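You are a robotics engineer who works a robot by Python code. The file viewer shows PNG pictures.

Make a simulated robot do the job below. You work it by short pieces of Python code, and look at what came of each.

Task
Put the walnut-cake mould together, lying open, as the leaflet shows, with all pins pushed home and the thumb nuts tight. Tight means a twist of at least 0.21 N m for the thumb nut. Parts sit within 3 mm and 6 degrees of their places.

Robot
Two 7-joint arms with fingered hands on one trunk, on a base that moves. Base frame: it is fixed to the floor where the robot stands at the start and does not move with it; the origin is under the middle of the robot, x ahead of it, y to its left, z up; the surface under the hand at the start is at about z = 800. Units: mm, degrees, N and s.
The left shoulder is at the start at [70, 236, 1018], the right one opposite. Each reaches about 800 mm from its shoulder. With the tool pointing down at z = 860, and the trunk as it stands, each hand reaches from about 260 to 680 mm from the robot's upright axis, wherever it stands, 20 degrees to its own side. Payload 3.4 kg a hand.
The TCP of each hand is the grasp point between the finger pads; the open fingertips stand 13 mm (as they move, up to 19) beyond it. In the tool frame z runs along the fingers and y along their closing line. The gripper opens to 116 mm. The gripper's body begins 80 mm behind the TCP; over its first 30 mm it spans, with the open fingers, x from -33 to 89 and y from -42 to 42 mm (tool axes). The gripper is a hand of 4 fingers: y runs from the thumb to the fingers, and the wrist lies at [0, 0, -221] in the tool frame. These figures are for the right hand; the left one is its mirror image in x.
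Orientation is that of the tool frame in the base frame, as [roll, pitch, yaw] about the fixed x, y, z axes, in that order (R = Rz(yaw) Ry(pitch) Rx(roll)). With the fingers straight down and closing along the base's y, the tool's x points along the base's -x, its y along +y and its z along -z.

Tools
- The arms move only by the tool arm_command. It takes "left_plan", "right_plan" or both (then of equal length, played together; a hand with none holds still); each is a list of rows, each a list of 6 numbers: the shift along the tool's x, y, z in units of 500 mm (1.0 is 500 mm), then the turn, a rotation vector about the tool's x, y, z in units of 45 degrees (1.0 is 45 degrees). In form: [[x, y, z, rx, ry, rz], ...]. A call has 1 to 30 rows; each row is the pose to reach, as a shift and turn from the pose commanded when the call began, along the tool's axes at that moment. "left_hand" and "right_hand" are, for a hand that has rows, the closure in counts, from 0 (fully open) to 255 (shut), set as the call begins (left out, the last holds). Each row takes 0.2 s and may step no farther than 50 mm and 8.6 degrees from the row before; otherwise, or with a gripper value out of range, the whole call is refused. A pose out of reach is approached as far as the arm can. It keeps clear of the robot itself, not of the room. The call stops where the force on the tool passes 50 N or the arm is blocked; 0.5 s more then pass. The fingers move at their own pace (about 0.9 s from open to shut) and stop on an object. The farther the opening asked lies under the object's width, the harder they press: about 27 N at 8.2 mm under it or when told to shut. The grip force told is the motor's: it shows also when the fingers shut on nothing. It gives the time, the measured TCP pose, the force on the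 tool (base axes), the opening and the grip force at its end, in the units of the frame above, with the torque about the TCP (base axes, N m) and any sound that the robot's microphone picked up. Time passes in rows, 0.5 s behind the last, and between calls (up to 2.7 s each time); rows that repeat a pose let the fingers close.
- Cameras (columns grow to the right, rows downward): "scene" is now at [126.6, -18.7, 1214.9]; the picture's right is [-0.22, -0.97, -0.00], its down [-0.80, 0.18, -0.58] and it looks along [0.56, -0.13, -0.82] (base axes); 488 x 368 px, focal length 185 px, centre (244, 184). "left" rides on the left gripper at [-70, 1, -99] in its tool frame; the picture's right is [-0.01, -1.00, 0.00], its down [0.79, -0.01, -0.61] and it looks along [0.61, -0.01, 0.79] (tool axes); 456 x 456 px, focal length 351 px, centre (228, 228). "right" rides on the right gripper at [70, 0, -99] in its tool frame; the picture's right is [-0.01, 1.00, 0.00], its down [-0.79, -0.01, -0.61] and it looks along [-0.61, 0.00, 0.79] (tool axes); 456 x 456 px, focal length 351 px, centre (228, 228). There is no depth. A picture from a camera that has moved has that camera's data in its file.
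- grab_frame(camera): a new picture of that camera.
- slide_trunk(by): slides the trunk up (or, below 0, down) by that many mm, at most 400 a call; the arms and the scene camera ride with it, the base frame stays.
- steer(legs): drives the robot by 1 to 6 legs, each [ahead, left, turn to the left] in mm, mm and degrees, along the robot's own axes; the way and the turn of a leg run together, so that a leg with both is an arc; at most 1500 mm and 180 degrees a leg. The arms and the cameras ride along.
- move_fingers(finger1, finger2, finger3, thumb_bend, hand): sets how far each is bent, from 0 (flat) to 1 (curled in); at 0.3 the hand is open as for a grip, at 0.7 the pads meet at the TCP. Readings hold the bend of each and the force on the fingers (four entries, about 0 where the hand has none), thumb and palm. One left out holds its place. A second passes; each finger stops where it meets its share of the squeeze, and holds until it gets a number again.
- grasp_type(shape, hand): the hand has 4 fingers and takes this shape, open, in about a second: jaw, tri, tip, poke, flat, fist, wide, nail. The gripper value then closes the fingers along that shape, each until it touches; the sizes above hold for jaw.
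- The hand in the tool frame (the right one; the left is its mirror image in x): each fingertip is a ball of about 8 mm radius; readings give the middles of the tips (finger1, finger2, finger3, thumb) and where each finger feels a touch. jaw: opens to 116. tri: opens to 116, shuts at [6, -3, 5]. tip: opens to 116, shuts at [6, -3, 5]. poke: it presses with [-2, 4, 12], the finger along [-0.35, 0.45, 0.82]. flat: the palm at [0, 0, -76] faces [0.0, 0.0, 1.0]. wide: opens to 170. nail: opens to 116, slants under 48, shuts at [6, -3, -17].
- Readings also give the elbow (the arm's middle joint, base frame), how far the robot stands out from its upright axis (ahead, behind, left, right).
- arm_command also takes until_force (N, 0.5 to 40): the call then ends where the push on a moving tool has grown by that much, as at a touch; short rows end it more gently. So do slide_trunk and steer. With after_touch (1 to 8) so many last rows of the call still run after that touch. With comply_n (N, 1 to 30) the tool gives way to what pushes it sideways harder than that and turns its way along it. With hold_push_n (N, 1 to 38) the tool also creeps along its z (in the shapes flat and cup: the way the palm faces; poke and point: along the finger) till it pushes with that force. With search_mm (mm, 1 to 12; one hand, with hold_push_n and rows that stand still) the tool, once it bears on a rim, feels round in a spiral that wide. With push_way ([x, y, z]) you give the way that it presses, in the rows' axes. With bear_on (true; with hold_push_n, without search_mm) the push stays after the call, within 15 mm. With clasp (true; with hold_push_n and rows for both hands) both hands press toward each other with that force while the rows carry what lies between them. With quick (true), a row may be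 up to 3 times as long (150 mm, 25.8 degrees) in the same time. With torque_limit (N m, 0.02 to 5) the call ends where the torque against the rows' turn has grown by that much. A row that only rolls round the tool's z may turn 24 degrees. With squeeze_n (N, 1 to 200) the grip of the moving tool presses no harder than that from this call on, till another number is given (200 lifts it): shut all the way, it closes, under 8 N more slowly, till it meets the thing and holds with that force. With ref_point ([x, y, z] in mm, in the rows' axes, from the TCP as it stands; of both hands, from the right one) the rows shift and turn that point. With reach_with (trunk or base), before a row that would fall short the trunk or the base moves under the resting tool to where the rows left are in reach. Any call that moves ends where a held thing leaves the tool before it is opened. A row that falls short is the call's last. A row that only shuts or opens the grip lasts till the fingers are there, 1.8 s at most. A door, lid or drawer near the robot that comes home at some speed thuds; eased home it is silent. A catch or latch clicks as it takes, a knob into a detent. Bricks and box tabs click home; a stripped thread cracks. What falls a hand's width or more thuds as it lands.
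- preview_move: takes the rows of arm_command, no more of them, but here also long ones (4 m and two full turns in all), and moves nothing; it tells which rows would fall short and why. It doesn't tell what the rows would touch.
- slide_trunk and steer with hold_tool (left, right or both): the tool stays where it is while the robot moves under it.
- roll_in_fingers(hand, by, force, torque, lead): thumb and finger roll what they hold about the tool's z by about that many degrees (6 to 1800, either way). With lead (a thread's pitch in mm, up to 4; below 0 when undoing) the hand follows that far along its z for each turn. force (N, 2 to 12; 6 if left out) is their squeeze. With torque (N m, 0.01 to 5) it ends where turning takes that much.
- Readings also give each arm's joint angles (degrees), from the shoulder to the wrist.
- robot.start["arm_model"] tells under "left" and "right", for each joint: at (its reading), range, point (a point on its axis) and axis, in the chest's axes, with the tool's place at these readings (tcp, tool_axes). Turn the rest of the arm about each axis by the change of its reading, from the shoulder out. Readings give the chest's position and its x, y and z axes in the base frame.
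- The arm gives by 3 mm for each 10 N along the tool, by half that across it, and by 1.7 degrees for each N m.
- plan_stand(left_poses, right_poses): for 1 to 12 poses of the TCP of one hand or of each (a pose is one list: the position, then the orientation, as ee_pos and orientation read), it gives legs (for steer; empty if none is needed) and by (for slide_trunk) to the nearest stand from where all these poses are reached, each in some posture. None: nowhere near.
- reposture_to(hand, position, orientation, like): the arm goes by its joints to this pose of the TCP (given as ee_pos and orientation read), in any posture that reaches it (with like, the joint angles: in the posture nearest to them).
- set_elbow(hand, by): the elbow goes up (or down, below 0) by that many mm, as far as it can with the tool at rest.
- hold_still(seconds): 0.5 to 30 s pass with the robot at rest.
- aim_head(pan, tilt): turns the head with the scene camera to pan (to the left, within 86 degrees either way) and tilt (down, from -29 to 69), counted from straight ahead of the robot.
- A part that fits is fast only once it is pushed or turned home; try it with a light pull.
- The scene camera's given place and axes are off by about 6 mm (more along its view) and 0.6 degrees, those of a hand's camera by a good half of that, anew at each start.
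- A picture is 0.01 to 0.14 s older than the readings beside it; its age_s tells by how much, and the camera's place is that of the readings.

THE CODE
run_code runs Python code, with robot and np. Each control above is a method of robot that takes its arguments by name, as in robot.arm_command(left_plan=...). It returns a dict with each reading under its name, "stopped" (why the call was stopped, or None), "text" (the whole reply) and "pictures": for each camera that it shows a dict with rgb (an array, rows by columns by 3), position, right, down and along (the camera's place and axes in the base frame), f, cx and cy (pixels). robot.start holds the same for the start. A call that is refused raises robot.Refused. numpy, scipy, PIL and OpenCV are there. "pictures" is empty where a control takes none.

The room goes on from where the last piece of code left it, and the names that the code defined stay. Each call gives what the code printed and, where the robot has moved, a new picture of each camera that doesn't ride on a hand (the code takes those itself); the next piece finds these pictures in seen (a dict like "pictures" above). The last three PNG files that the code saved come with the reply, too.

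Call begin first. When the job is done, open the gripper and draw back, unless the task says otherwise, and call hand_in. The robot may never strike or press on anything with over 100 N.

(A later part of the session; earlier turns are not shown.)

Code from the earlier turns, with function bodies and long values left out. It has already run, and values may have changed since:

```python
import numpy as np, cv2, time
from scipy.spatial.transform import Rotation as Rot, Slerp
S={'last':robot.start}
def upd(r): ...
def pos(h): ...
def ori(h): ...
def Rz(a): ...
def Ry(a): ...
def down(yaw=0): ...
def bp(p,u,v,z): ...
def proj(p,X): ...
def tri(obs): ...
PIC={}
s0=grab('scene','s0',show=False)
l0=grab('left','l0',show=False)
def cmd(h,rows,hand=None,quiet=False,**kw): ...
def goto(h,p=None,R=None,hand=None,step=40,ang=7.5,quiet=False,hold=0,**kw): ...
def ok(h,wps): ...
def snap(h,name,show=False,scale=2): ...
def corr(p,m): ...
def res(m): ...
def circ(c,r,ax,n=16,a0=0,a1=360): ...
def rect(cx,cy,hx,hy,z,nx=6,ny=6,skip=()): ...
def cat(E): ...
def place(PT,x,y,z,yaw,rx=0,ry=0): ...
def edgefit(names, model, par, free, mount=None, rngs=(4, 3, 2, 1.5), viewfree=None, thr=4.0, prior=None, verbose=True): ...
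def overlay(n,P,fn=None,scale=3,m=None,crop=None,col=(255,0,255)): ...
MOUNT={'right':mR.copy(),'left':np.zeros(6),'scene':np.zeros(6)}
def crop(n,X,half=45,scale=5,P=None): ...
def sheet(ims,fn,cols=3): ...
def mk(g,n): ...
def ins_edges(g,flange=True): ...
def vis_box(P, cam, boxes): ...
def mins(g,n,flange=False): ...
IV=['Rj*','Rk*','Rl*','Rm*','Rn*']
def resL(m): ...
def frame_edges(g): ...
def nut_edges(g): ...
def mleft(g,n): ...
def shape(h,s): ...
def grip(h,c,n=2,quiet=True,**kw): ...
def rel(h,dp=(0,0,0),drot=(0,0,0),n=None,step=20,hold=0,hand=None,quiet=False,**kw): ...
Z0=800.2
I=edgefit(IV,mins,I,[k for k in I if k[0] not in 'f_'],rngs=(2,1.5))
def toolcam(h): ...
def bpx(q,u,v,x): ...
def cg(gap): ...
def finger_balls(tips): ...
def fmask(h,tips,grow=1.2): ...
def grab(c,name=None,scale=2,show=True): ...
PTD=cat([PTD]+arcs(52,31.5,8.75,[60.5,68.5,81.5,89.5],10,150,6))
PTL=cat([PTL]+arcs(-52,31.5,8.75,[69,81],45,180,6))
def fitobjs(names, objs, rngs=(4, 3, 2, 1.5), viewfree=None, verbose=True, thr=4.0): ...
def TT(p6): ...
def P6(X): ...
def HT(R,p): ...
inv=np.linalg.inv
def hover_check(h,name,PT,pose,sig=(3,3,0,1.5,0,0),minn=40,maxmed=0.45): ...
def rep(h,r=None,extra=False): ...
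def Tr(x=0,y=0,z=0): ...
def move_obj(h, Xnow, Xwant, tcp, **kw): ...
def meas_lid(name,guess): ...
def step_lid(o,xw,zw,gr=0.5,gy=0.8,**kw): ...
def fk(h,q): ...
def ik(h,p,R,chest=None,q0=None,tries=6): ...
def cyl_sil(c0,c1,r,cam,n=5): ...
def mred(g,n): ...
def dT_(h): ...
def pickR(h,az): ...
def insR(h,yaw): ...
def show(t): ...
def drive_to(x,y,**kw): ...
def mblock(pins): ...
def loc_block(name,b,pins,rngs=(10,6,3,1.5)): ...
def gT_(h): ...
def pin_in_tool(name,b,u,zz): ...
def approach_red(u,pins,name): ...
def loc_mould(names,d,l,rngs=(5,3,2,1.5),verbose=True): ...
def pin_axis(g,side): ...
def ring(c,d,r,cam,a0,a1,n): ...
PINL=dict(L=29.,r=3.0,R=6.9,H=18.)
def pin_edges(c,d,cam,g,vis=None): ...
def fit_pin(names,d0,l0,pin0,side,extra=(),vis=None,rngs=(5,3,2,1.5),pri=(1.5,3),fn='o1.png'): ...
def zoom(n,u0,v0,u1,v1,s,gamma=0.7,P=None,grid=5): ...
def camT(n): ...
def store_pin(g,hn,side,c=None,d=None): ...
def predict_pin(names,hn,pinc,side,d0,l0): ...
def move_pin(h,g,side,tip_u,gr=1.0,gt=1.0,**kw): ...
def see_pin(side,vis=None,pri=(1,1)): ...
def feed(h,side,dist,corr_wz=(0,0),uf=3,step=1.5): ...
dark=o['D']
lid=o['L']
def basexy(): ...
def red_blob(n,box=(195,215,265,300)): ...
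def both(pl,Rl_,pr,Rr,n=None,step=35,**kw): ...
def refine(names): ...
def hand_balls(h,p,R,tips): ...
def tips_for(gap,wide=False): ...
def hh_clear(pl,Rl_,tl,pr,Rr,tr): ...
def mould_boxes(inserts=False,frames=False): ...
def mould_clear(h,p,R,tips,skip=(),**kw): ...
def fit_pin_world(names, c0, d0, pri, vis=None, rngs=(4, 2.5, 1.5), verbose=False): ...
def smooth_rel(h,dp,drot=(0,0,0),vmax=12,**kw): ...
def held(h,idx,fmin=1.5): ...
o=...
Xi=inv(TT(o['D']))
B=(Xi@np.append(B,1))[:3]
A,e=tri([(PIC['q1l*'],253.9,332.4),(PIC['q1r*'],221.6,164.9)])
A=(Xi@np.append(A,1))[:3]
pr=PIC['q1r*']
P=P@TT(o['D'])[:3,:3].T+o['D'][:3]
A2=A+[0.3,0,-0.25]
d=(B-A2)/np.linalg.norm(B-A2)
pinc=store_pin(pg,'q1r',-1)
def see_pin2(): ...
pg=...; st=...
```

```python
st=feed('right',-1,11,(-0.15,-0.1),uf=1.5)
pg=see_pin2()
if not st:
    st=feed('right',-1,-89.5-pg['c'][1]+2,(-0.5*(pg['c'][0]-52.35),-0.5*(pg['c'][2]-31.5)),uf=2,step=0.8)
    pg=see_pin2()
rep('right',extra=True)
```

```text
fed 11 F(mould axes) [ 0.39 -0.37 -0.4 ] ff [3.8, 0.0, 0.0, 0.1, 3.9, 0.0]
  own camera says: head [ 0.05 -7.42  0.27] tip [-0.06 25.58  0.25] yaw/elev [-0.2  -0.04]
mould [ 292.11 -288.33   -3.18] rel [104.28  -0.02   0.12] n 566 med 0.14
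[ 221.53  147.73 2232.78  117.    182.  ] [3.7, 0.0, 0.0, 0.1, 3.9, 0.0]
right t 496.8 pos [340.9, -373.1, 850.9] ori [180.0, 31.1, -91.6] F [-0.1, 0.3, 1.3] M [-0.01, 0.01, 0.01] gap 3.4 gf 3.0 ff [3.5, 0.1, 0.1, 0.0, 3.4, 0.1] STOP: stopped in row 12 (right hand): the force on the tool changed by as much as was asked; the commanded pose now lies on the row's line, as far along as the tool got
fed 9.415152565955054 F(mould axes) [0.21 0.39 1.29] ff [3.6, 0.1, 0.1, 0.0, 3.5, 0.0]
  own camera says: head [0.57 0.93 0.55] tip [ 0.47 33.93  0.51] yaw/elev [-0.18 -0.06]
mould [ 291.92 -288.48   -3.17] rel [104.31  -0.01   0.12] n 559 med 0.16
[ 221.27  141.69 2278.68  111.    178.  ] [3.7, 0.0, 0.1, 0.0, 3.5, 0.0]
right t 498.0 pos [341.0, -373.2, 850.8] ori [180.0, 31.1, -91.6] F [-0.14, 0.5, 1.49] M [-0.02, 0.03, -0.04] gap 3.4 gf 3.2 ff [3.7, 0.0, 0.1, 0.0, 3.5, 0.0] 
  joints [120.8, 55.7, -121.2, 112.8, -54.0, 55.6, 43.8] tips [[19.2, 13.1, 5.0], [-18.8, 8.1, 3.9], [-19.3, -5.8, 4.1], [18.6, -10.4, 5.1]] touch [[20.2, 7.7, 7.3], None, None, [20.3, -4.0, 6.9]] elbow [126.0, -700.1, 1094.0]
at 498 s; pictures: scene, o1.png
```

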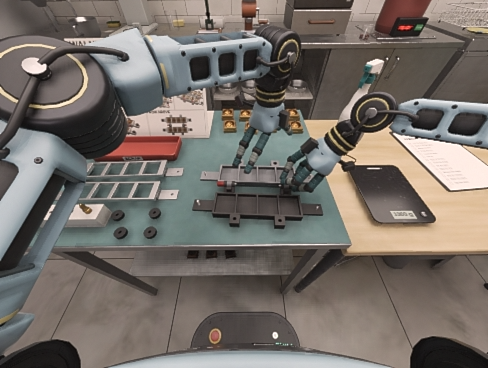

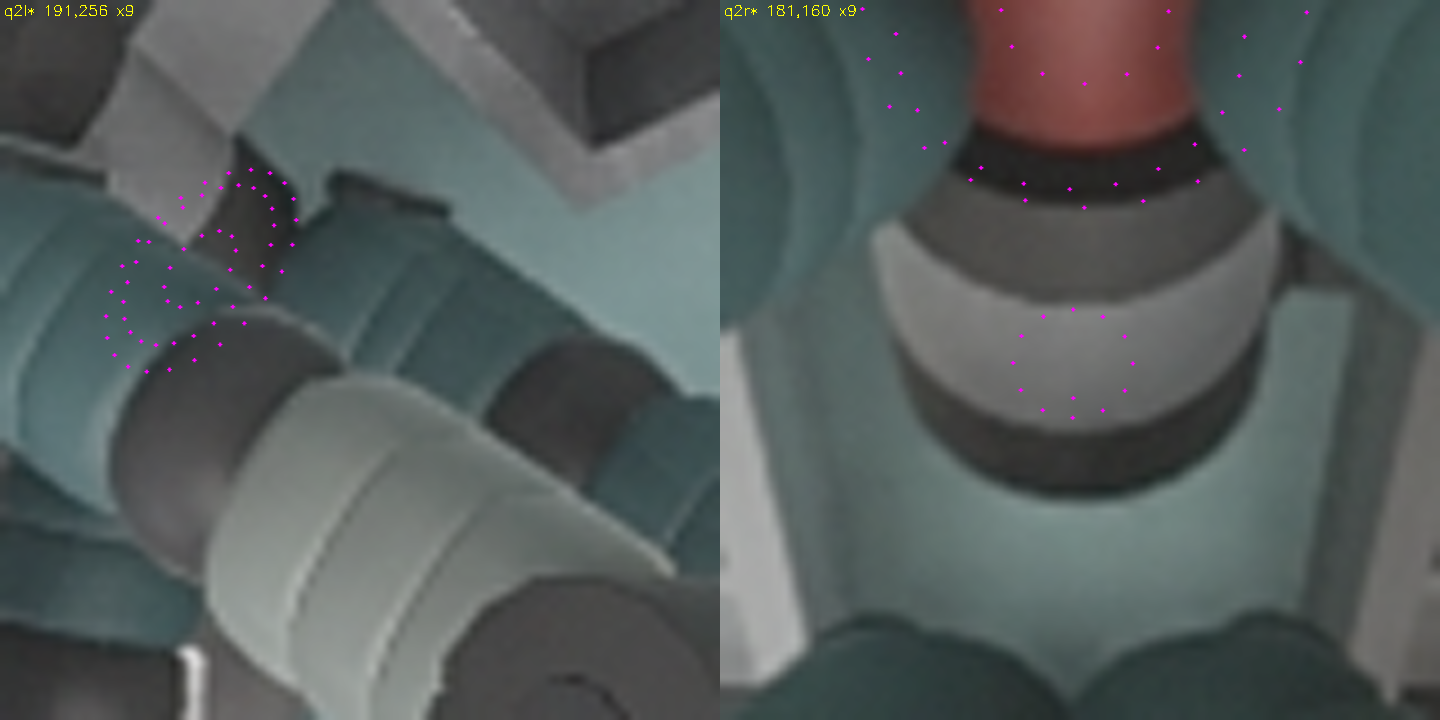

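```python
grip('right',cg(21),6,quiet=False,squeeze_n=15)
rel('right',-ori('right')[:,2]*55,step=10)
goto('left',[420,-150,900],down(40),step=25,quiet=True)
shape('right','wide')
goto('right',[400,-425,895],down(140),step=20,quiet=True)
print(hh_clear(pos('left'),ori('left'),tips_for(0,True),pos('right'),ori('right'),tips_for(0,True)))
def check_pins(nl='k2l',nr='k2r'):
    snap('left',nl); grab('right',nr,show=False); o=refine([nl,nr]); X=TT(o['D']); ims=[]; out=[]
    for n,side in ((nl,1),(nr,-1)):
        def model(g,nn):
            c=(X@[52,side*g['u'],31.5+g['dz'],1])[:3]; return pin_edges(c,X[:3,:3]@[0,-side,0],PIC[nn]['position'],PINL,0)
        g=edgefit([n+'*'],model,dict(u=90.,dz=0.),['u','dz'],rngs=(4,2,1.5),prior={'dz':(0,0.3)},verbose=False)
        print('side',side,'head gap %.2f'%(g['u']-89.5),'dz %.2f'%g['dz']); out.append(g['u']-89.5)
        ims.append(crop(n+'*',(X@[52,side*85,31.5,1])[:3],55,6,P=model(g,n+'*')[0]))
    sheet(ims,'o1.png',2); return o,out
o,gaps=check_pins()
```

```text
right t 499.9 pos [341.1, -373.3, 850.4] ori [180.0, 31.1, -91.6] F [-0.07, 0.1, 0.31] M [-0.01, 0.04, -0.01] gap 21.3 gf 0.0 ff [0.1, 0.1, 0.0, 0.1, 0.0, 0.0] 
right t 501.6 pos [339.5, -401.8, 898.2] ori [180.0, 31.1, -91.6] F [-0.4, 0.2, 0.3] M [-0.01, 0.01, -0.01] gap 21.3 gf 0.0 ff [0.0, 0.1, 0.1, 0.0, 0.0, 0.0] 
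96.8002034966472
mould [ 292.54 -288.78   -3.18] rel [104.17  -0.01   0.11] n 1020 med 0.14
side 1 head gap 0.49 dz -0.71
side -1 head gap 0.48 dz -0.74
at 508 s; pictures: scene, o1.png
```

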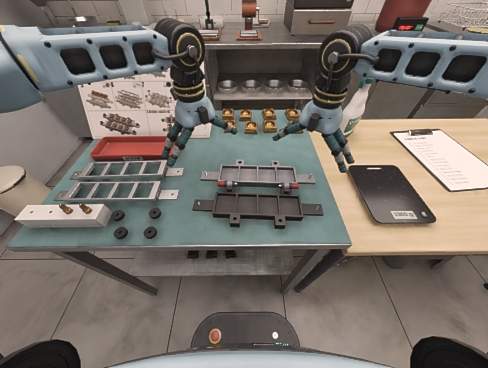

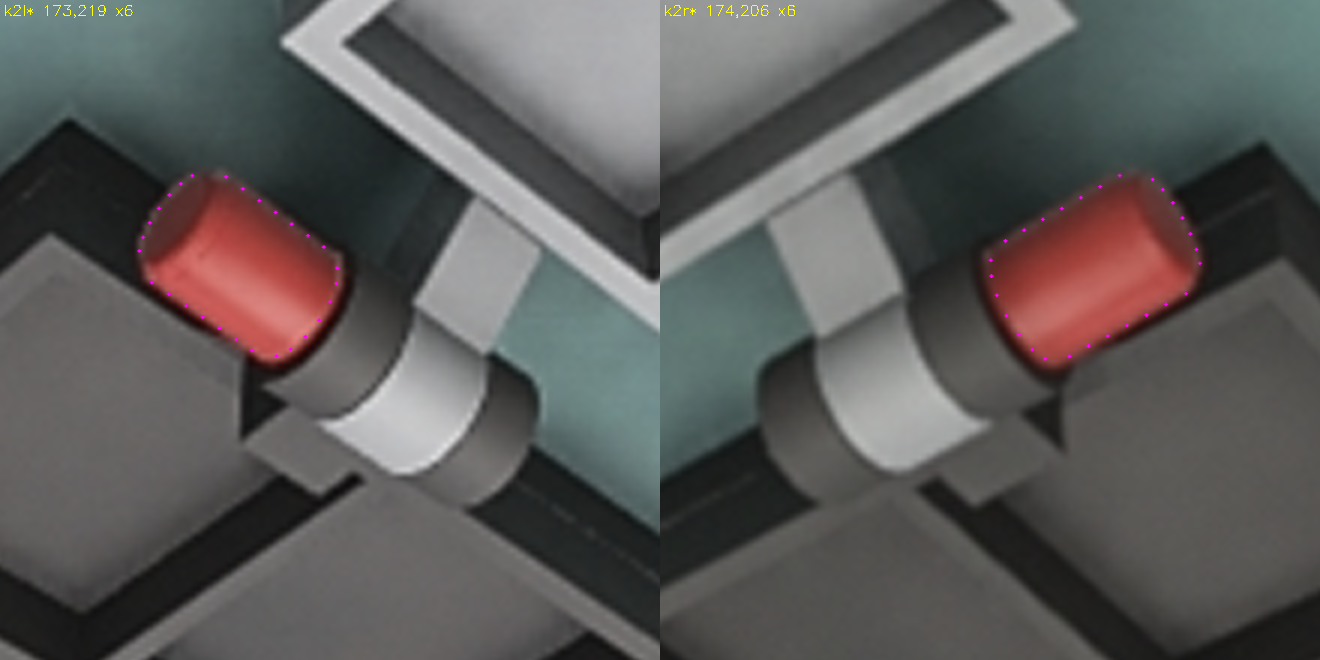

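```python
dark=o['D']; lid=o['L']
for P_ in ([[738,-192,822,180,0,-90]],[[732,-456,822,180,0,-90]],[[649,-354,822,180,0,-90]]):
    r=robot.plan_stand(right_poses=P_); print(P_,{k:r[k] for k in r if k in('legs','by')},r['text'][:300])
goto('left',basexy()+[430,260,980],down(10),quiet=True)
goto('right',basexy()+[430,-240,980],down(170),quiet=True)
upd(robot.aim_head(pan=0,tilt=65)); p=grab('scene','sU',3)
print(S['last']['robot x, y, heading'])
for n,(u,v) in dict(a=(430,652),b=(205,672),c=(625,675)).items(): pass
print(tri([(l0,430/2,652/2),(PIC['Lc*'],365/1.5,(1265-684)/1.5)]))
print(tri([(l0,425/2,747/2),(corr(PIC['back'],MOUNT['left']),0,0)])[0]*0)
```

```text
[[738, -192, 822, 180, 0, -90]] {'legs': [[300.0, 150.0, 0.0], [0.0, 0.0, 15.0]], 'by': 0.0} legs: [[300.0, 150.0, 0.0], [0.0, 0.0, 15.0]]
by: 0.0
[[732, -456, 822, 180, 0, -90]] {'legs': [[300.0, 150.0, 0.0], [0.0, 0.0, 15.0]], 'by': 0.0} legs: [[300.0, 150.0, 0.0], [0.0, 0.0, 15.0]]
by: 0.0
[[649, -354, 822, 180, 0, -90]] {'legs': [[225.0, 75.0, 0.0]], 'by': 0.0} legs: [[225.0, 75.0, 0.0]]
by: 0.0
[-99.9, -254.5, -0.2]
(array([ 89.35,  -6.02, 844.56]), [array([-2.7,  1.4]), array([ 3.7, -2. ])])
[0. 0. 0.]
at 512 s; pictures: scene, sU.png
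```

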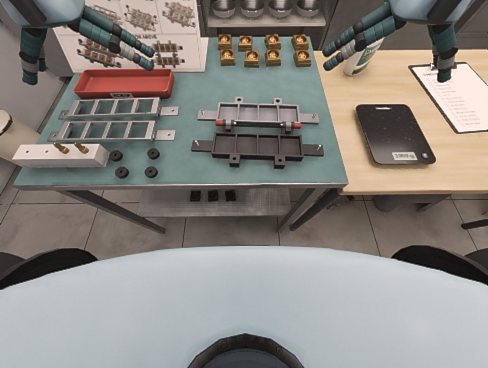

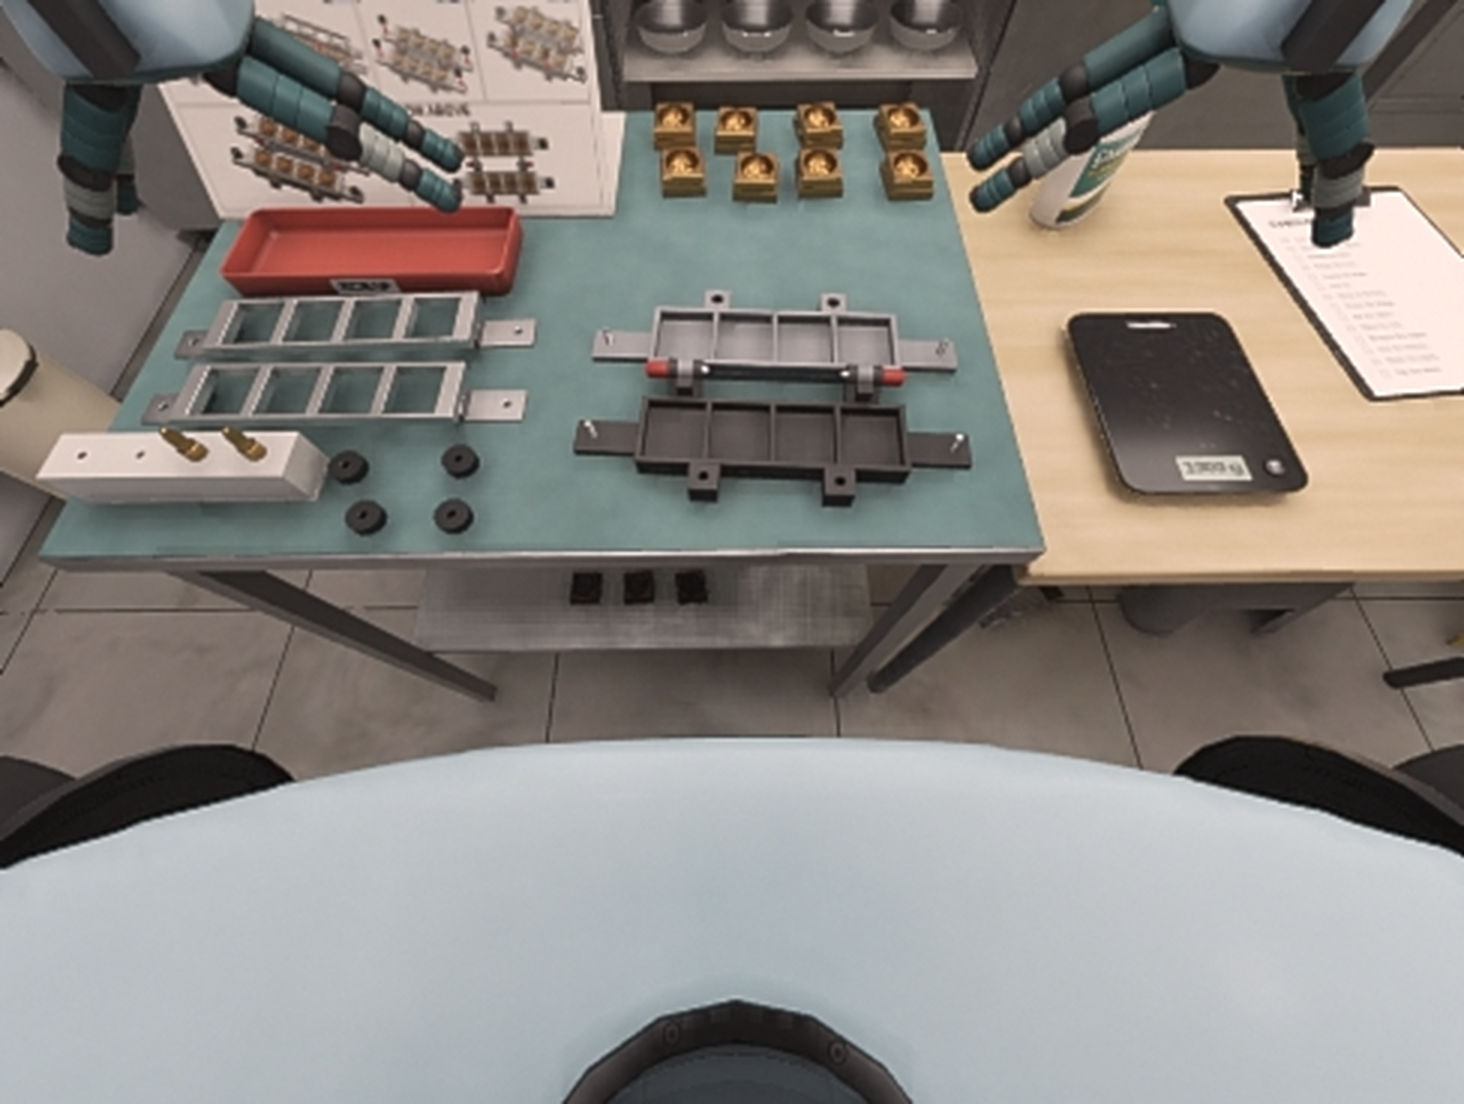

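```python
print('bottle',tri([(s0,1093/3,340/3),(PIC['sU'],1057/3,210/3)]))
print('bottle',tri([(s0,1093/3,340/3),(PIC['sR'],391/2,146/2)]))
goto('left',basexy()+[380,300,1000],down(0),quiet=True)
drive_to(-100,-90); drive_to(-18,-90)
Rv=Ry(-37.7)@down(180)
print(ok('right',[([500,-320,980],Rv),([690,-290,940],Rv)]))
goto('right',[500,-320,980],Rv,quiet=True); goto('right',[690,-290,945],Rv); rep('right',extra=True)
p=snap('right','i1',show=True)
R2=Rz(35)@Ry(-50)@down(180)
print(ok('right',[([660,-300,900],R2)]))
goto('right',[660,-300,900],R2,until_force=5); p=snap('right','i2',show=True)
```

```text
bottle (array([ 672.13, -648.73,  764.03]), [array([ 0.1, -0.1]), array([-0.1,  0.1])])
bottle (array([ 744.21, -732.11,  702.79]), [array([-0.1,  0.2]), array([-0. , -0.2])])
base [-101.5, -95.2, 0.2] stands [527.0, 263.0, 550.0, 512.0] None
base [-23.5, -84.2, -0.3] stands [526.0, 263.0, 549.0, 513.0] None
every row is in reach
right t 520.3 pos [689.3, -288.7, 946.5] ori [-179.7, -37.5, 0.1] F [-0.3, 0.1, 1.2] M [-0.01, -0.05, 0.02] gap 167.9 gf 0.1 ff [0.1, 0.0, 0.0, 0.0, 0.1, 0.1] 
right t 520.3 pos [689.3, -288.7, 946.5] ori [-179.7, -37.5, 0.1] F [-0.3, 0.1, 1.2] M [-0.01, -0.05, 0.02] gap 167.9 gf 0.1 ff [0.1, 0.0, 0.0, 0.0, 0.1, 0.1] 
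   > right joints allow a turn about the tool's z of: [220.0, -120.0]
  joints [113.2, 30.0, -109.7, 66.7, -91.1, 60.2, -51.1] tips [[18.4, 93.9, -14.8], [-19.1, 91.9, -12.7], [-18.9, -92.0, -12.5], [18.8, -92.2, -12.9]] touch None elbow [285.1, -432.2, 1107.7]
every row is in reach
right t 523.6 pos [661.8, -302.8, 898.5] ori [179.3, -49.8, 35.2] F [0.3, 0.6, -0.5] M [-0.04, 0.02, -0.02] gap 167.9 gf 0.2 ff [0.0, 0.0, 0.0, 0.1, 0.0, 0.1]
at 524 s; pictures: scene, i1.png, i2.png
```

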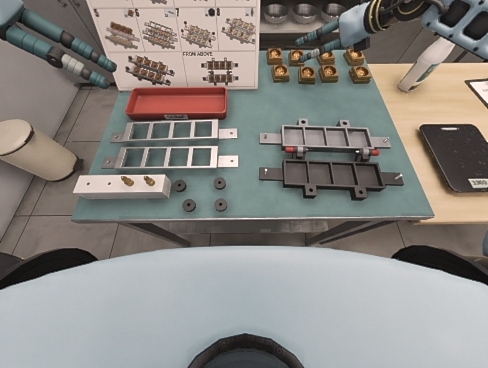

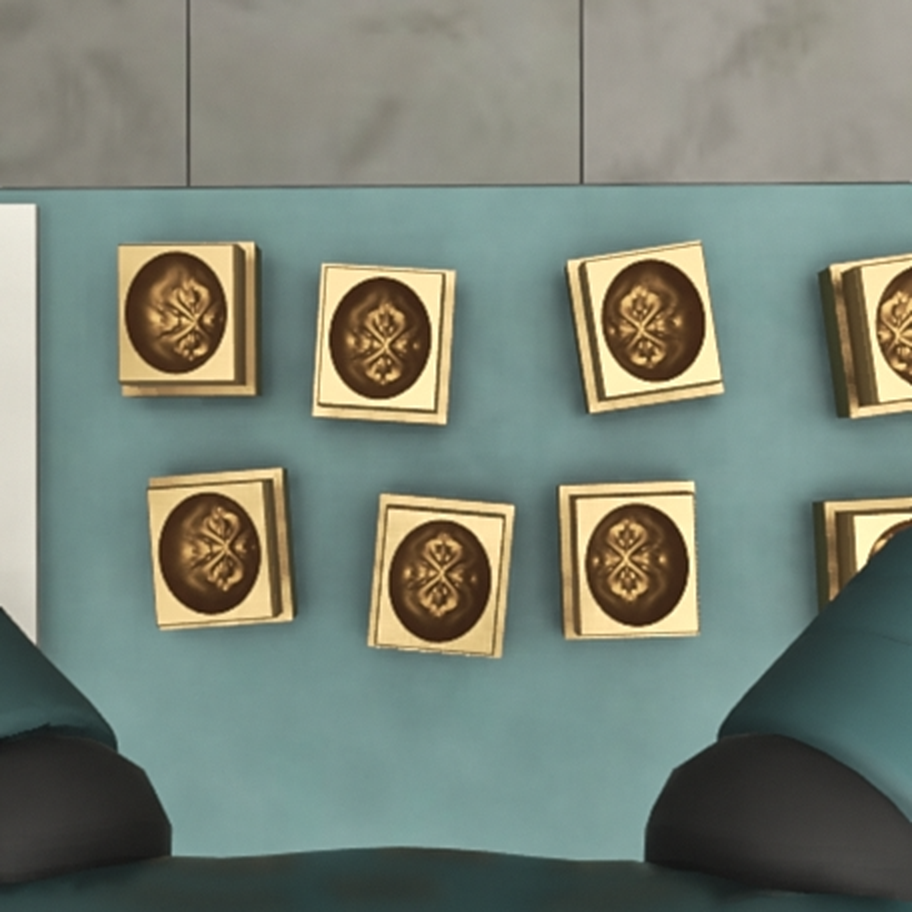

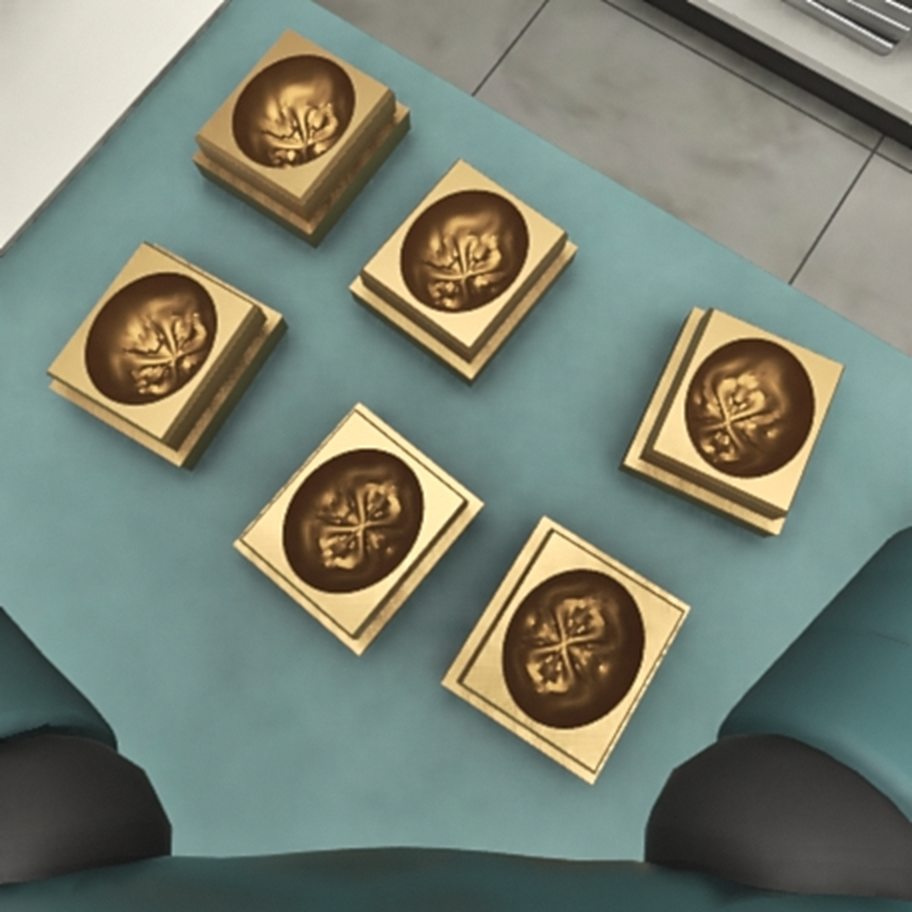

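```python
q=corr(PIC['i1'],MOUNT['right']); print('plate edge',bp(q,18.5,105,802.5),bp(q,18.5,300,802.5))
print('sheet foot',bp(PIC['Rk*'],263/1.5,(1196-684)/1.5,803), bp(corr(PIC['g3'],MOUNT['right']),80/3,568/3,802))
print('sheet top',tri([(s0,692/3,55/3),(PIC['sR'],0,0)])[0]*0, bp(corr(PIC['leaf1'],MOUNT['left']),1340/3,5/3,1050))
def mins2(g,n):
    E=[]; cam=PIC[n]['position']
    for i in range(8):
        P,Tn=place(cat(rect(0,0,g['fb'],g['fa'],g['fh'],8,8)),I['x%d'%i],I['y%d'%i],Z0,I['a%d'%i])
        P0,_=place(cat(rect(0,0,27.8,24.3,10,8,8)),I['x%d'%i],I['y%d'%i],Z0,I['a%d'%i])
        v=vis_box(P0,cam,[(np.array([I['x%d'%i],I['y%d'%i],Z0+16]),Rz(I['a%d'%i]),(25,21.5,6))])
        P[~v]+=[0,0,5000]; E.append((P,Tn))
    return cat(E)
I2=edgefit(IV,mins2,dict(fa=24.3,fb=27.8,fh=9.5),['fa','fb','fh'],rngs=(2,1.5,1.2)); I.update({k:I2[k] for k in ('fa','fb','fh')})
INS={i:np.array([I['x%d'%i],I['y%d'%i],Z0,I['a%d'%i],0,0]) for i in range(8)}
def box_clear(b,boxes):
    out={}
    for n,c,R,hf in boxes:
        P=(b[:,:3]-c)@R; dd=np.linalg.norm(np.maximum(np.abs(P)-hf,0),axis=1)-b[:,3]; out[n]=min(out.get(n,99),round(float(dd.min()),1))
    return {k:v for k,v in out.items() if v<12}
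def ins_boxes(ids):
    Bx=[]
    for i in ids:
        p=INS[i]; Bx+=[('i%d'%i,p[:3]+[0,0,5],Rz(p[3]),np.array([27.8,24.3,5])),('i%d'%i,p[:3]+[0,0,15.5],Rz(p[3]),np.array([23.6,20.1,6]))]
    return Bx
SHEET=[('sheet',np.array([603+160*0.5,82,800+160*0.866]),Ry(30),np.array([3,217,160]))]
BT=35
def fetch_pose(p6,zg=17.5):
    R=Rz(p6[3])@Ry(-BT)@down(180); return p6[:3]+[0,0,zg]-R@[-19,0,4.8],R
left_=set(range(8))
for i in (3,2,1,0,7,6,5,4):
    left_.discard(i); tp,R=fetch_pose(INS[i])
    print(i,tp,box_clear(hand_balls('right',tp,R,tips_for(52)),ins_boxes(left_)+SHEET),box_clear(hand_balls('right',tp+[0,0,35],R,tips_for(52)),SHEET),show(ik('right',tp,R,tries=1)))
```

```text
plate edge [ 781.06 -130.59  802.5 ] [ 631.93 -130.51  802.5 ]
sheet foot [ 593.49 -128.05  803.  ] [ 592.49 -128.58  802.  ]
sheet top [-0.  0.  0.] [-384.2   454.35 1050.  ]
fit: n 584 med 0.14 rms 0.24 {'fa': 24.7, 'fb': 28.2, 'fh': 10.44}
3 [ 656.14 -450.95  832.53] {} {} [88, 55, -87, 73, -102, 57, -72] err 0.0 margin 58 elbow [232, -525, 1012]
2 [ 661.64 -353.95  832.53] {'i1': 3.3} {} [91, 46, -92, 78, -108, 59, -55] err 0.0 margin 55 elbow [262, -494, 1020]
1 [ 655.82 -286.35  832.53] {'i0': 8.3} {} [94, 37, -97, 79, -114, 64, -35] err 0.0 margin 50 elbow [286, -459, 1031]
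0 [ 665.4  -202.95  832.53] {'sheet': -0.4} {'sheet': -2.7} [94, 26, -96, 72, -111, 62, -41] err 0.0 margin 49 elbow [309, -412, 1031]
7 [ 744.87 -453.9   832.53] {} {} [89, 21, -88, 11, -80, 55, -111] err 6.1 margin 9 elbow [316, -390, 1014]
6 [ 747.1  -358.31  832.53] {} {} [88, 20, -86, 28, -93, 56, -91] err 0.0 margin 26 elbow [317, -387, 1013]
5 [ 741.24 -265.05  832.53] {'i4': 4.6} {} [91, 12, -93, 35, -105, 58, -58] err 0.0 margin 33 elbow [324, -349, 1019]
4 [ 750.44 -191.87  832.53] {} {'sheet': 11.2} [90, -6, -94, 12, -99, 55, -69] err 4.8 margin 10 elbow [319, -260, 1014]
at 524 s; pictures: none, as the robot has not moved
```

```python
def ins_model(p6,cam):
    P,Tn=ins_edges(I,False); Pf,Tf=cat(rect(0,0,I['fb'],I['fa'],I['fh'],8,8))
    camL=(inv(TT(p6))@np.append(cam,1))[:3]
    v=vis_box(Pf,camL,[(np.array([0,0,16.2]),np.eye(3),(25.0,21.5,5.6))])
    return np.vstack([P,Pf[v]]),np.vstack([Tn,Tf[v]])
def fit_ins(name,p6,sig=(3,3,0.6,3,0,0),rngs=(8,5,3,1.5),tag=''):
    p=PIC[name]; cam=corr(p,MOUNT[p['cam']])['position']
    o=fitobjs([name],{'I':(ins_model(p6,cam),p6,sig)},rngs=rngs,verbose=False)
    uv=proj(corr(p,MOUNT[p['cam']]),o['_P']); ins=(uv>3).all(1)&(uv<452).all(1)
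    vis=p['mask'][uv[ins,1].astype(int),uv[ins,0].astype(int)].sum() if p.get('mask') is not None else ins.sum()
    o['good']=o['_n']>=22 and o['_med']<0.4 and o['_n']>=0.75*vis
    print('  insert',tag,o['I'],'shift',(o['I']-p6).round(1),'n',o['_n'],'/',vis,'med %.2f'%o['_med'],'' if o['good'] else 'BAD')
    return o
class Halt(Exception): pass
def need(c,msg):
    if not c: raise Halt(msg)
def fetch_pose(p6,bt,zg=18):
    R=Rz(p6[3])@Ry(-bt)@down(180); return p6[:3]+[0,0,zg]-R@[-19,0,4.8],R
def servo_to(h,p,tp,R,dz=0,gr=0.7,**kw):
    dr=Rot.from_matrix(R@p['R'].T).as_rotvec(degrees=True); dr=np.where(np.abs(dr)>0.3,dr*gr,0)
    return rel(h,tp-p['tcp']+[0,0,dz],dr,**kw)
def fetch_hover(i,bt,gap=52,side=0):
    tp,R=fetch_pose(INS[i],bt)
    if side: 
        goto('right',tp+[0,-side,60],R,hand=cg(gap),quiet=True,step=30); goto('right',tp+[0,-side,22],R,quiet=True,step=15,until_force=4)
        r=goto('right',tp+[0,-2,22],R,step=8,until_force=3,quiet=True)
    else:
        goto('right',tp+[-10,0,70],R,hand=cg(gap),quiet=True,step=30); r=goto('right',tp+[0,0,28],R,quiet=True,step=15)
    need(not r['stopped'],'stopped on the way')
    p=snap('right','f1'); o=fit_ins('f1',INS[i],tag='hover'); overlay('f1',o['_P'],'o1.png',2)
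    need(o['good'] and np.abs(o['I']-INS[i])[:2].max()<3,'insert not where expected')
    return p,o
shape('right','jaw')
goto('right',[600,-380,950],Ry(-35)@down(180),quiet=True)
p,o=fetch_hover(3,35)
```

```text
insert hover [ 642.75 -451.53  800.63    3.25    0.      0.  ] shift [-0.6  0.1  0.4  0.1  0.   0. ] n 84 / 84 med 0.18
at 530 s; pictures: scene, o1.png
```

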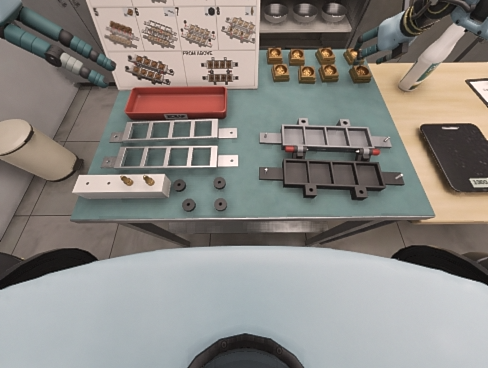

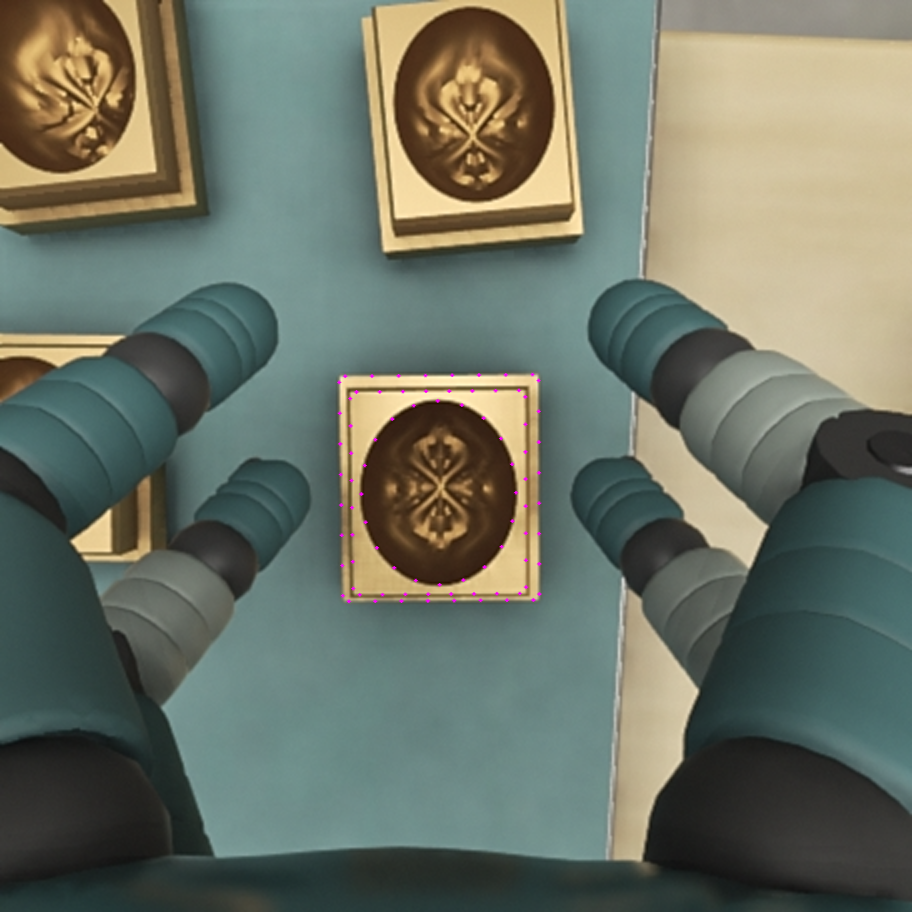

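```python
def fetch_grip(p,o,bt):
    tp,R=fetch_pose(o['I'],bt)
    r=servo_to('right',p,tp,R,step=7,until_force=3,quiet=True); need(not r['stopped'],'touch on the way down')
    for k in range(3):
        p=snap('right','f2'); o=fit_ins('f2',o['I'],rngs=(5,3,1.5),tag='down'); need(o['good'],'bad fit')
        tp,R=fetch_pose(o['I'],bt); e=tp-p['tcp']
        if np.abs(e).max()<1.0: break
        rel('right',e*0.8,quiet=True,until_force=3)
    r=grip('right',cg(27),6,quiet=False,squeeze_n=15); need(held('right',(1,2),8),'no grip')
    r=smooth_rel('right',[0,0,14],vmax=5,quiet=True)
    p=snap('right','f3'); rep('right'); o=fit_ins('f3',o['I']+[0,0,14,0,0,0],sig=(2,2,1,2,2,3),tag='lifted'); overlay('f3',o['_P'],'o1.png',2)
    need(held('right',(1,2),8) and o['good'],'lost it')
    return inv(HT(p['R'],p['tcp']))@TT(o['I'])
XH=fetch_grip(p,o,35); rep('right',extra=True)
```

```text
insert down [ 643.11 -451.08  800.38    3.23    0.      0.  ] shift [ 0.4  0.5 -0.3 -0.   0.   0. ] n 76 / 77 med 0.33 
  insert down [ 643.04 -451.88  800.08    3.17    0.      0.  ] shift [-0.1 -0.8 -0.3 -0.1  0.   0. ] n 77 / 77 med 0.29 
right t 535.8 pos [655.8, -450.7, 832.0] ori [180.0, -35.0, 3.0] F [0.3, 0.17, -0.36] M [-0.01, 0.02, 0.01] gap 31.5 gf 13.4 ff [0.0, 10.0, 10.0, 0.1, 0.1, 0.1] 
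right t 538.0 pos [655.8, -449.9, 847.4] ori [180.0, -35.0, 3.0] F [0.12, 0.14, -0.94] M [-0.03, -0.03, -0.02] gap 29.9 gf 14.1 ff [0.1, 12.6, 12.6, 0.1, 0.0, 0.0] 
  insert lifted [ 643.28 -451.35  815.08    3.58   -0.25   -0.18] shift [ 0.2  0.5  1.   0.4 -0.3 -0.2] n 45 / 45 med 0.25 
right t 538.0 pos [655.8, -449.9, 847.4] ori [180.0, -35.0, 3.0] F [0.12, 0.14, -0.94] M [-0.03, -0.03, -0.02] gap 29.9 gf 14.1 ff [0.1, 12.6, 12.6, 0.1, 0.0, 0.0] 
  joints [105.9, 53.5, -111.6, 74.2, -90.0, 50.7, -70.2] tips [[19.3, 8.1, -0.7], [-18.7, 27.0, 3.9], [-18.3, -27.1, 4.5], [18.6, -14.3, 1.3]] touch [None, [-18.5, 22.4, 4.1], [-19.2, -20.9, 4.7], None] elbow [229.9, -524.1, 1056.9]
at 538 s; pictures: scene, o1.png
```

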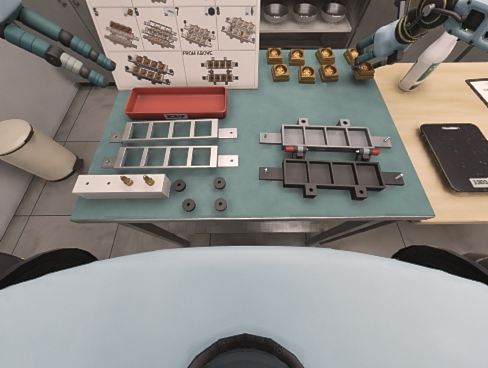

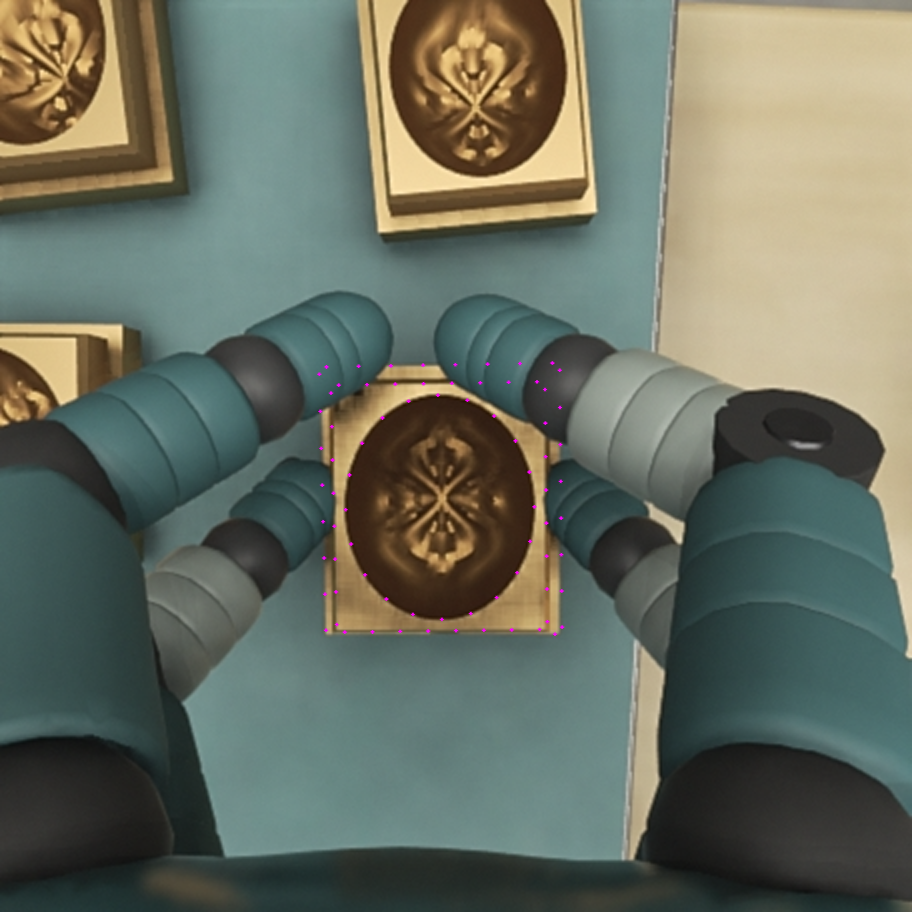

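```python
STG=np.array([520,-300,Z0,-3.2,0,0])
def stage(XH,via=None):
    Xw=TT(STG+[0,0,30,0,0,0])@inv(XH)
    if via is not None: smooth_rel('right',via,vmax=10,quiet=True)
    smooth_rel('right',[0,0,18],vmax=8,quiet=True)
    dr=Rot.from_matrix(Xw[:3,:3]@ori('right').T).as_rotvec(degrees=True)
    smooth_rel('right',Xw[:3,3]-pos('right'),dr,vmax=25,quiet=True); need(held('right',(1,2),8),'lost it')
    smooth_rel('right',[0,0,-24],vmax=8,quiet=True)
    r=rel('right',[0,0,-11],n=11,until_force=2.0,quiet=True); need(r['stopped'],'no table touch')
    grip('right',cg(54),4); rel('right',[0,0,45],step=12,quiet=True)
def ins_grip_pose(p6,mode,zg=18):
    R=down(p6[3]+(90 if mode=='X' else 180)); return p6[:3]+[0,0,zg+4.8],R
def regrip_hover(mode):
    tp,R=ins_grip_pose(STG,mode)
    goto('right',tp+[0,0,40],R,hand=cg(62 if mode=='X' else 55),quiet=True,step=25)
    p=snap('right','f4'); o=fit_ins('f4',STG,rngs=(12,8,4,2,1.5),tag='staged'); overlay('f4',o['_P'],'o1.png',2); need(o['good'],'bad fit')
    return p,o
_cmd=cmd
def cmd(h,rows,hand=None,quiet=False,**kw):
    a={h+'_plan':rows}
    if hand is not None: a[h+'_hand']=int(round(hand))
    r=upd(robot.arm_command(**a,**kw))
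    odd=('out of reach' in r['text']) or ('sound' in r['text']) or (r['stopped'] and 'as much as was asked' not in r['stopped']) or (r['stopped'] and 'other arm' in r['stopped'])
    if not quiet or odd: rep(h,r)
    return r
stage(XH); rep('right')
p,o=regrip_hover('Y')
```

```text
right t 548.8 pos [532.1, -299.1, 877.9] ori [179.9, -35.1, -3.4] F [0.2, -0.3, -0.1] M [-0.03, 0.03, 0.0] gap 54.0 gf 0.0 ff [0.0, 0.0, 0.1, 0.0, 0.0, 0.0] 
  insert staged [ 518.77 -299.65  800.5    -3.53    0.      0.  ] shift [-1.2  0.3  0.3 -0.3  0.   0. ] n 77 / 77 med 0.19
at 552 s; pictures: scene, o1.png
```

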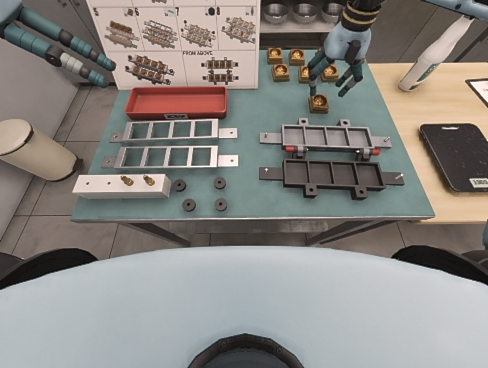

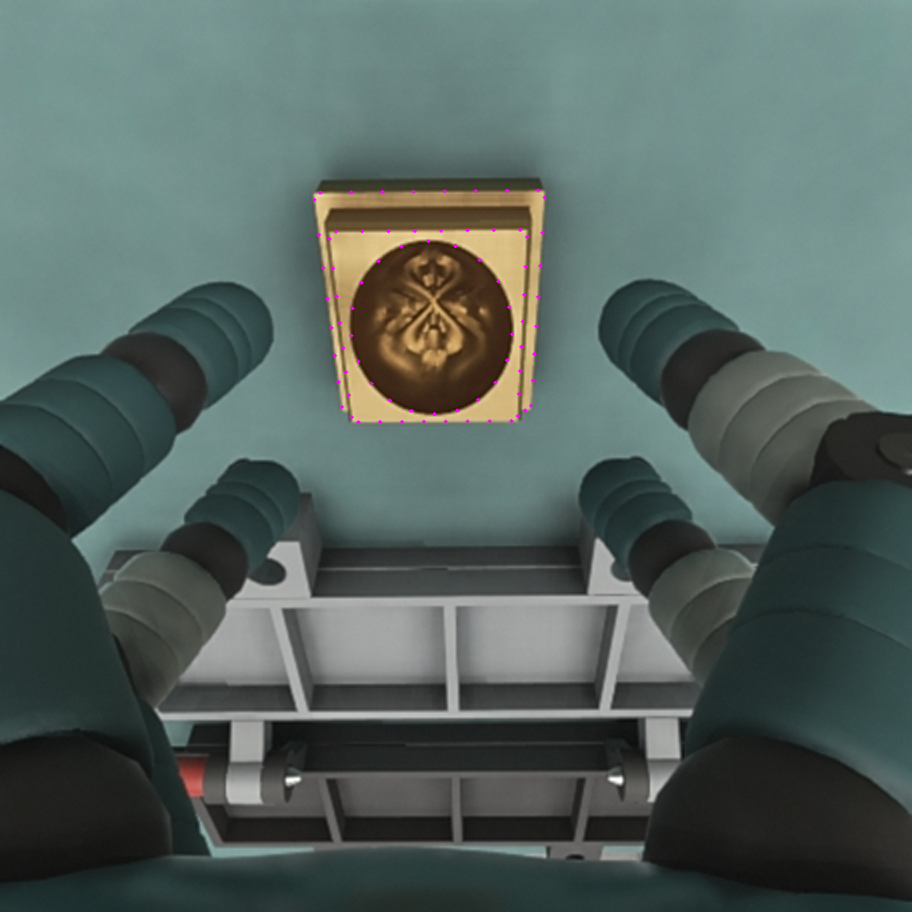

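```python
PLACED=[]   # (half, k)
def pocket(half,k,d=None,l=None): return TT((dark if d is None else d) if half=='D' else (lid if l is None else l))@Tr(0,k*54,10)
def occluders(extra=()):
    Bx=[]; Xd=TT(dark)
    for X in [pocket(*a) for a in PLACED]+list(extra):
        Bx+=[((X@[0,0,16,1])[:3],X[:3,:3],(24.3,20.8,6.2))]
    for X in extra: Bx+=[((X@[0,0,5,1])[:3],X[:3,:3],(29.2,25.7,6.4))]
    for k in (-1,1): Bx+=[((Xd@[38,k*75,25,1])[:3],Xd[:3,:3],(5.5,7,9)),((Xd@[52,k*98.5,31.5,1])[:3],Xd[:3,:3],(7,9,7))]
    return Bx
def dense(PT,k=2):
    return PT
def cull(PT,p6,cam,Bx):
    P,_=place(PT,*p6); v=vis_box(P,cam,Bx); return PT[0][v],PT[1][v]
def see_place(name,Xi_,verbose=True):
    global dark,lid
    p=PIC[name]; cam=corr(p,MOUNT[p['cam']])['position']; Bx=occluders([Xi_]); i6=P6(Xi_)
    objs={'M':(cat([cull(PTD,dark,cam,Bx),place(cull(PTL,lid,cam,Bx),*P6(inv(TT(dark))@TT(lid)))]),dark,[1.5,1.5,0.5,0.5,0.1,0.1]),'I':(ins_model(i6,cam),i6,[1,1,0.5,0.7,0.5,0.5])}
    o=fitobjs([name],objs,rngs=(5,3,2,1.5),verbose=False)
    o['L']=P6(TT(o['M'])@inv(TT(dark))@TT(lid)); return o
def regrip(p,o,mode):
    tp,R=ins_grip_pose(o['I'],mode)
    r=servo_to('right',p,tp,R,step=8,until_force=3,quiet=True); need(not r['stopped'],'touch on the way down')
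    for k in range(4):
        p=snap('right','f5'); o=fit_ins('f5',o['I'],rngs=(5,3,1.5),tag='down'); need(o['good'],'bad fit')
        tp,R=ins_grip_pose(o['I'],mode); e=tp-p['tcp']
        if np.abs(e).max()<0.7: break
        rel('right',e*0.75,quiet=True,until_force=3)
    r=grip('right',cg(27 if mode=='Y' else 34),6,quiet=False,squeeze_n=12); need(held('right',(0,1,2,4),4),'no grip')
    smooth_rel('right',[0,0,14],vmax=5,quiet=True)
    p=snap('right','f6'); o=fit_ins('f6',o['I']+[0,0,14,0,0,0],sig=(2,2,1,2,1,1),tag='lifted')
    need(held('right',(0,1,2,4),4) and o['good'],'lost it')
    return inv(HT(p['R'],p['tcp']))@TT(o['I'])
def over_pocket(XH,half,k):
    smooth_rel('right',[0,0,40],vmax=12,quiet=True)
    Xw=pocket(half,k)@Tr(0,0,42)@inv(XH)
    smooth_rel('right',Xw[:3,3]-pos('right'),Rot.from_matrix(Xw[:3,:3]@ori('right').T).as_rotvec(degrees=True),vmax=25,quiet=True)
    p=snap('right','f7'); o=see_place('f7',HT(p['R'],p['tcp'])@XH)
    e=P6(inv(pocket(half,k,o['M'],o['L']))@TT(o['I'])); print('  over pocket',e,'n',o['_n'],'med %.2f'%o['_med'],'mould',o['M'][:4]); overlay('f7',o['_P'],'o1.png',2)
    need(o['_n']>90 and o['_med']<0.35 and np.abs(e[:2]).max()<4,'mould not where expected')
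    return o,e
def align(XH,half,k,o,e,zw,tol=0.3,tries=5):
    for it in range(tries):
        w=np.array([e[0]*0.15,e[1]*0.15,zw if abs(e[2]-zw)>1 else e[2],e[3]*0.3 if abs(e[3])>0.3 else e[3],e[4]*0.4 if abs(e[4])>0.6 else e[4],e[5]*0.4 if abs(e[5])>0.6 else e[5]])
        r=move_obj('right',TT(o['I']),pocket(half,k,o['M'],o['L'])@TT(w),pos('right'),step=6,quiet=True,until_force=2.5); need(not r['stopped'],'touch while aligning')
        p=snap('right','f7'); o=see_place('f7',HT(p['R'],p['tcp'])@XH)
        e=P6(inv(pocket(half,k,o['M'],o['L']))@TT(o['I'])); print('  aligned',e,'n',o['_n'],'med %.2f'%o['_med'])
        if np.abs(e[:2]).max()<tol and abs(e[3])<0.5: break
    overlay('f7',o['_P'],'o1.png',2)
    return o,e
XH=regrip(p,o,'Y'); print(P6(XH))
o,e=over_pocket(XH,'D',-1.5)
o,e=align(XH,'D',-1.5,o,e,13); rep('right',extra=True)
```

```text
insert down [ 518.64 -299.38  800.67   -3.57    0.      0.  ] shift [-0.1  0.3  0.2 -0.   0.   0. ] n 76 / 76 med 0.21 
right t 556.0 pos [519.4, -298.9, 823.3] ori [-179.7, 0.3, -3.7] F [0.1, 0.13, 0.27] M [-0.01, 0.02, 0.01] gap 39.5 gf 11.9 ff [9.7, 9.5, 9.0, 0.0, 10.3, 0.1] 
  insert lifted [ 519.   -299.26  813.42   -4.02    0.71    0.63] shift [ 0.4  0.1 -1.2 -0.5  0.7  0.6] n 53 / 56 med 0.23 
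[  -0.49    0.01   22.62    0.38 -179.5    -0.35]
  over pocket [ 0.92 -1.29 42.68  0.01 -0.26 -0.39] n 148 med 0.26 mould [ 292.73 -288.31  799.91   -3.15]
  aligned [ 0.48 -0.52 13.1   0.12 -0.94  0.09] n 142 med 0.26
  aligned [-0.65 -0.34 12.37  0.07 -0.47  0.12] n 141 med 0.24
  aligned [ 0.27 -0.29 12.59 -0.04 -0.24  0.19] n 139 med 0.27
right t 568.6 pos [287.8, -369.5, 845.1] ori [179.9, -0.2, -2.7] F [-0.22, -0.02, -1.18] M [0.0, -0.01, 0.02] gap 39.5 gf 12.2 ff [9.8, 9.8, 9.5, 0.0, 10.2, 0.1] 
  joints [121.3, 88.4, -108.7, 141.5, -79.9, 97.1, -33.9] tips [[19.1, 27.3, 3.7], [-19.3, 26.2, 3.7], [-19.3, -26.9, 3.9], [20.0, -26.8, 3.6]] touch [[18.8, 20.6, 3.1], [-19.0, 20.9, 4.0], [-18.3, -21.9, 4.1], [18.5, -21.9, 5.0]] elbow [82.3, -594.8, 1023.8]
at 569 s; pictures: scene, o1.png
```

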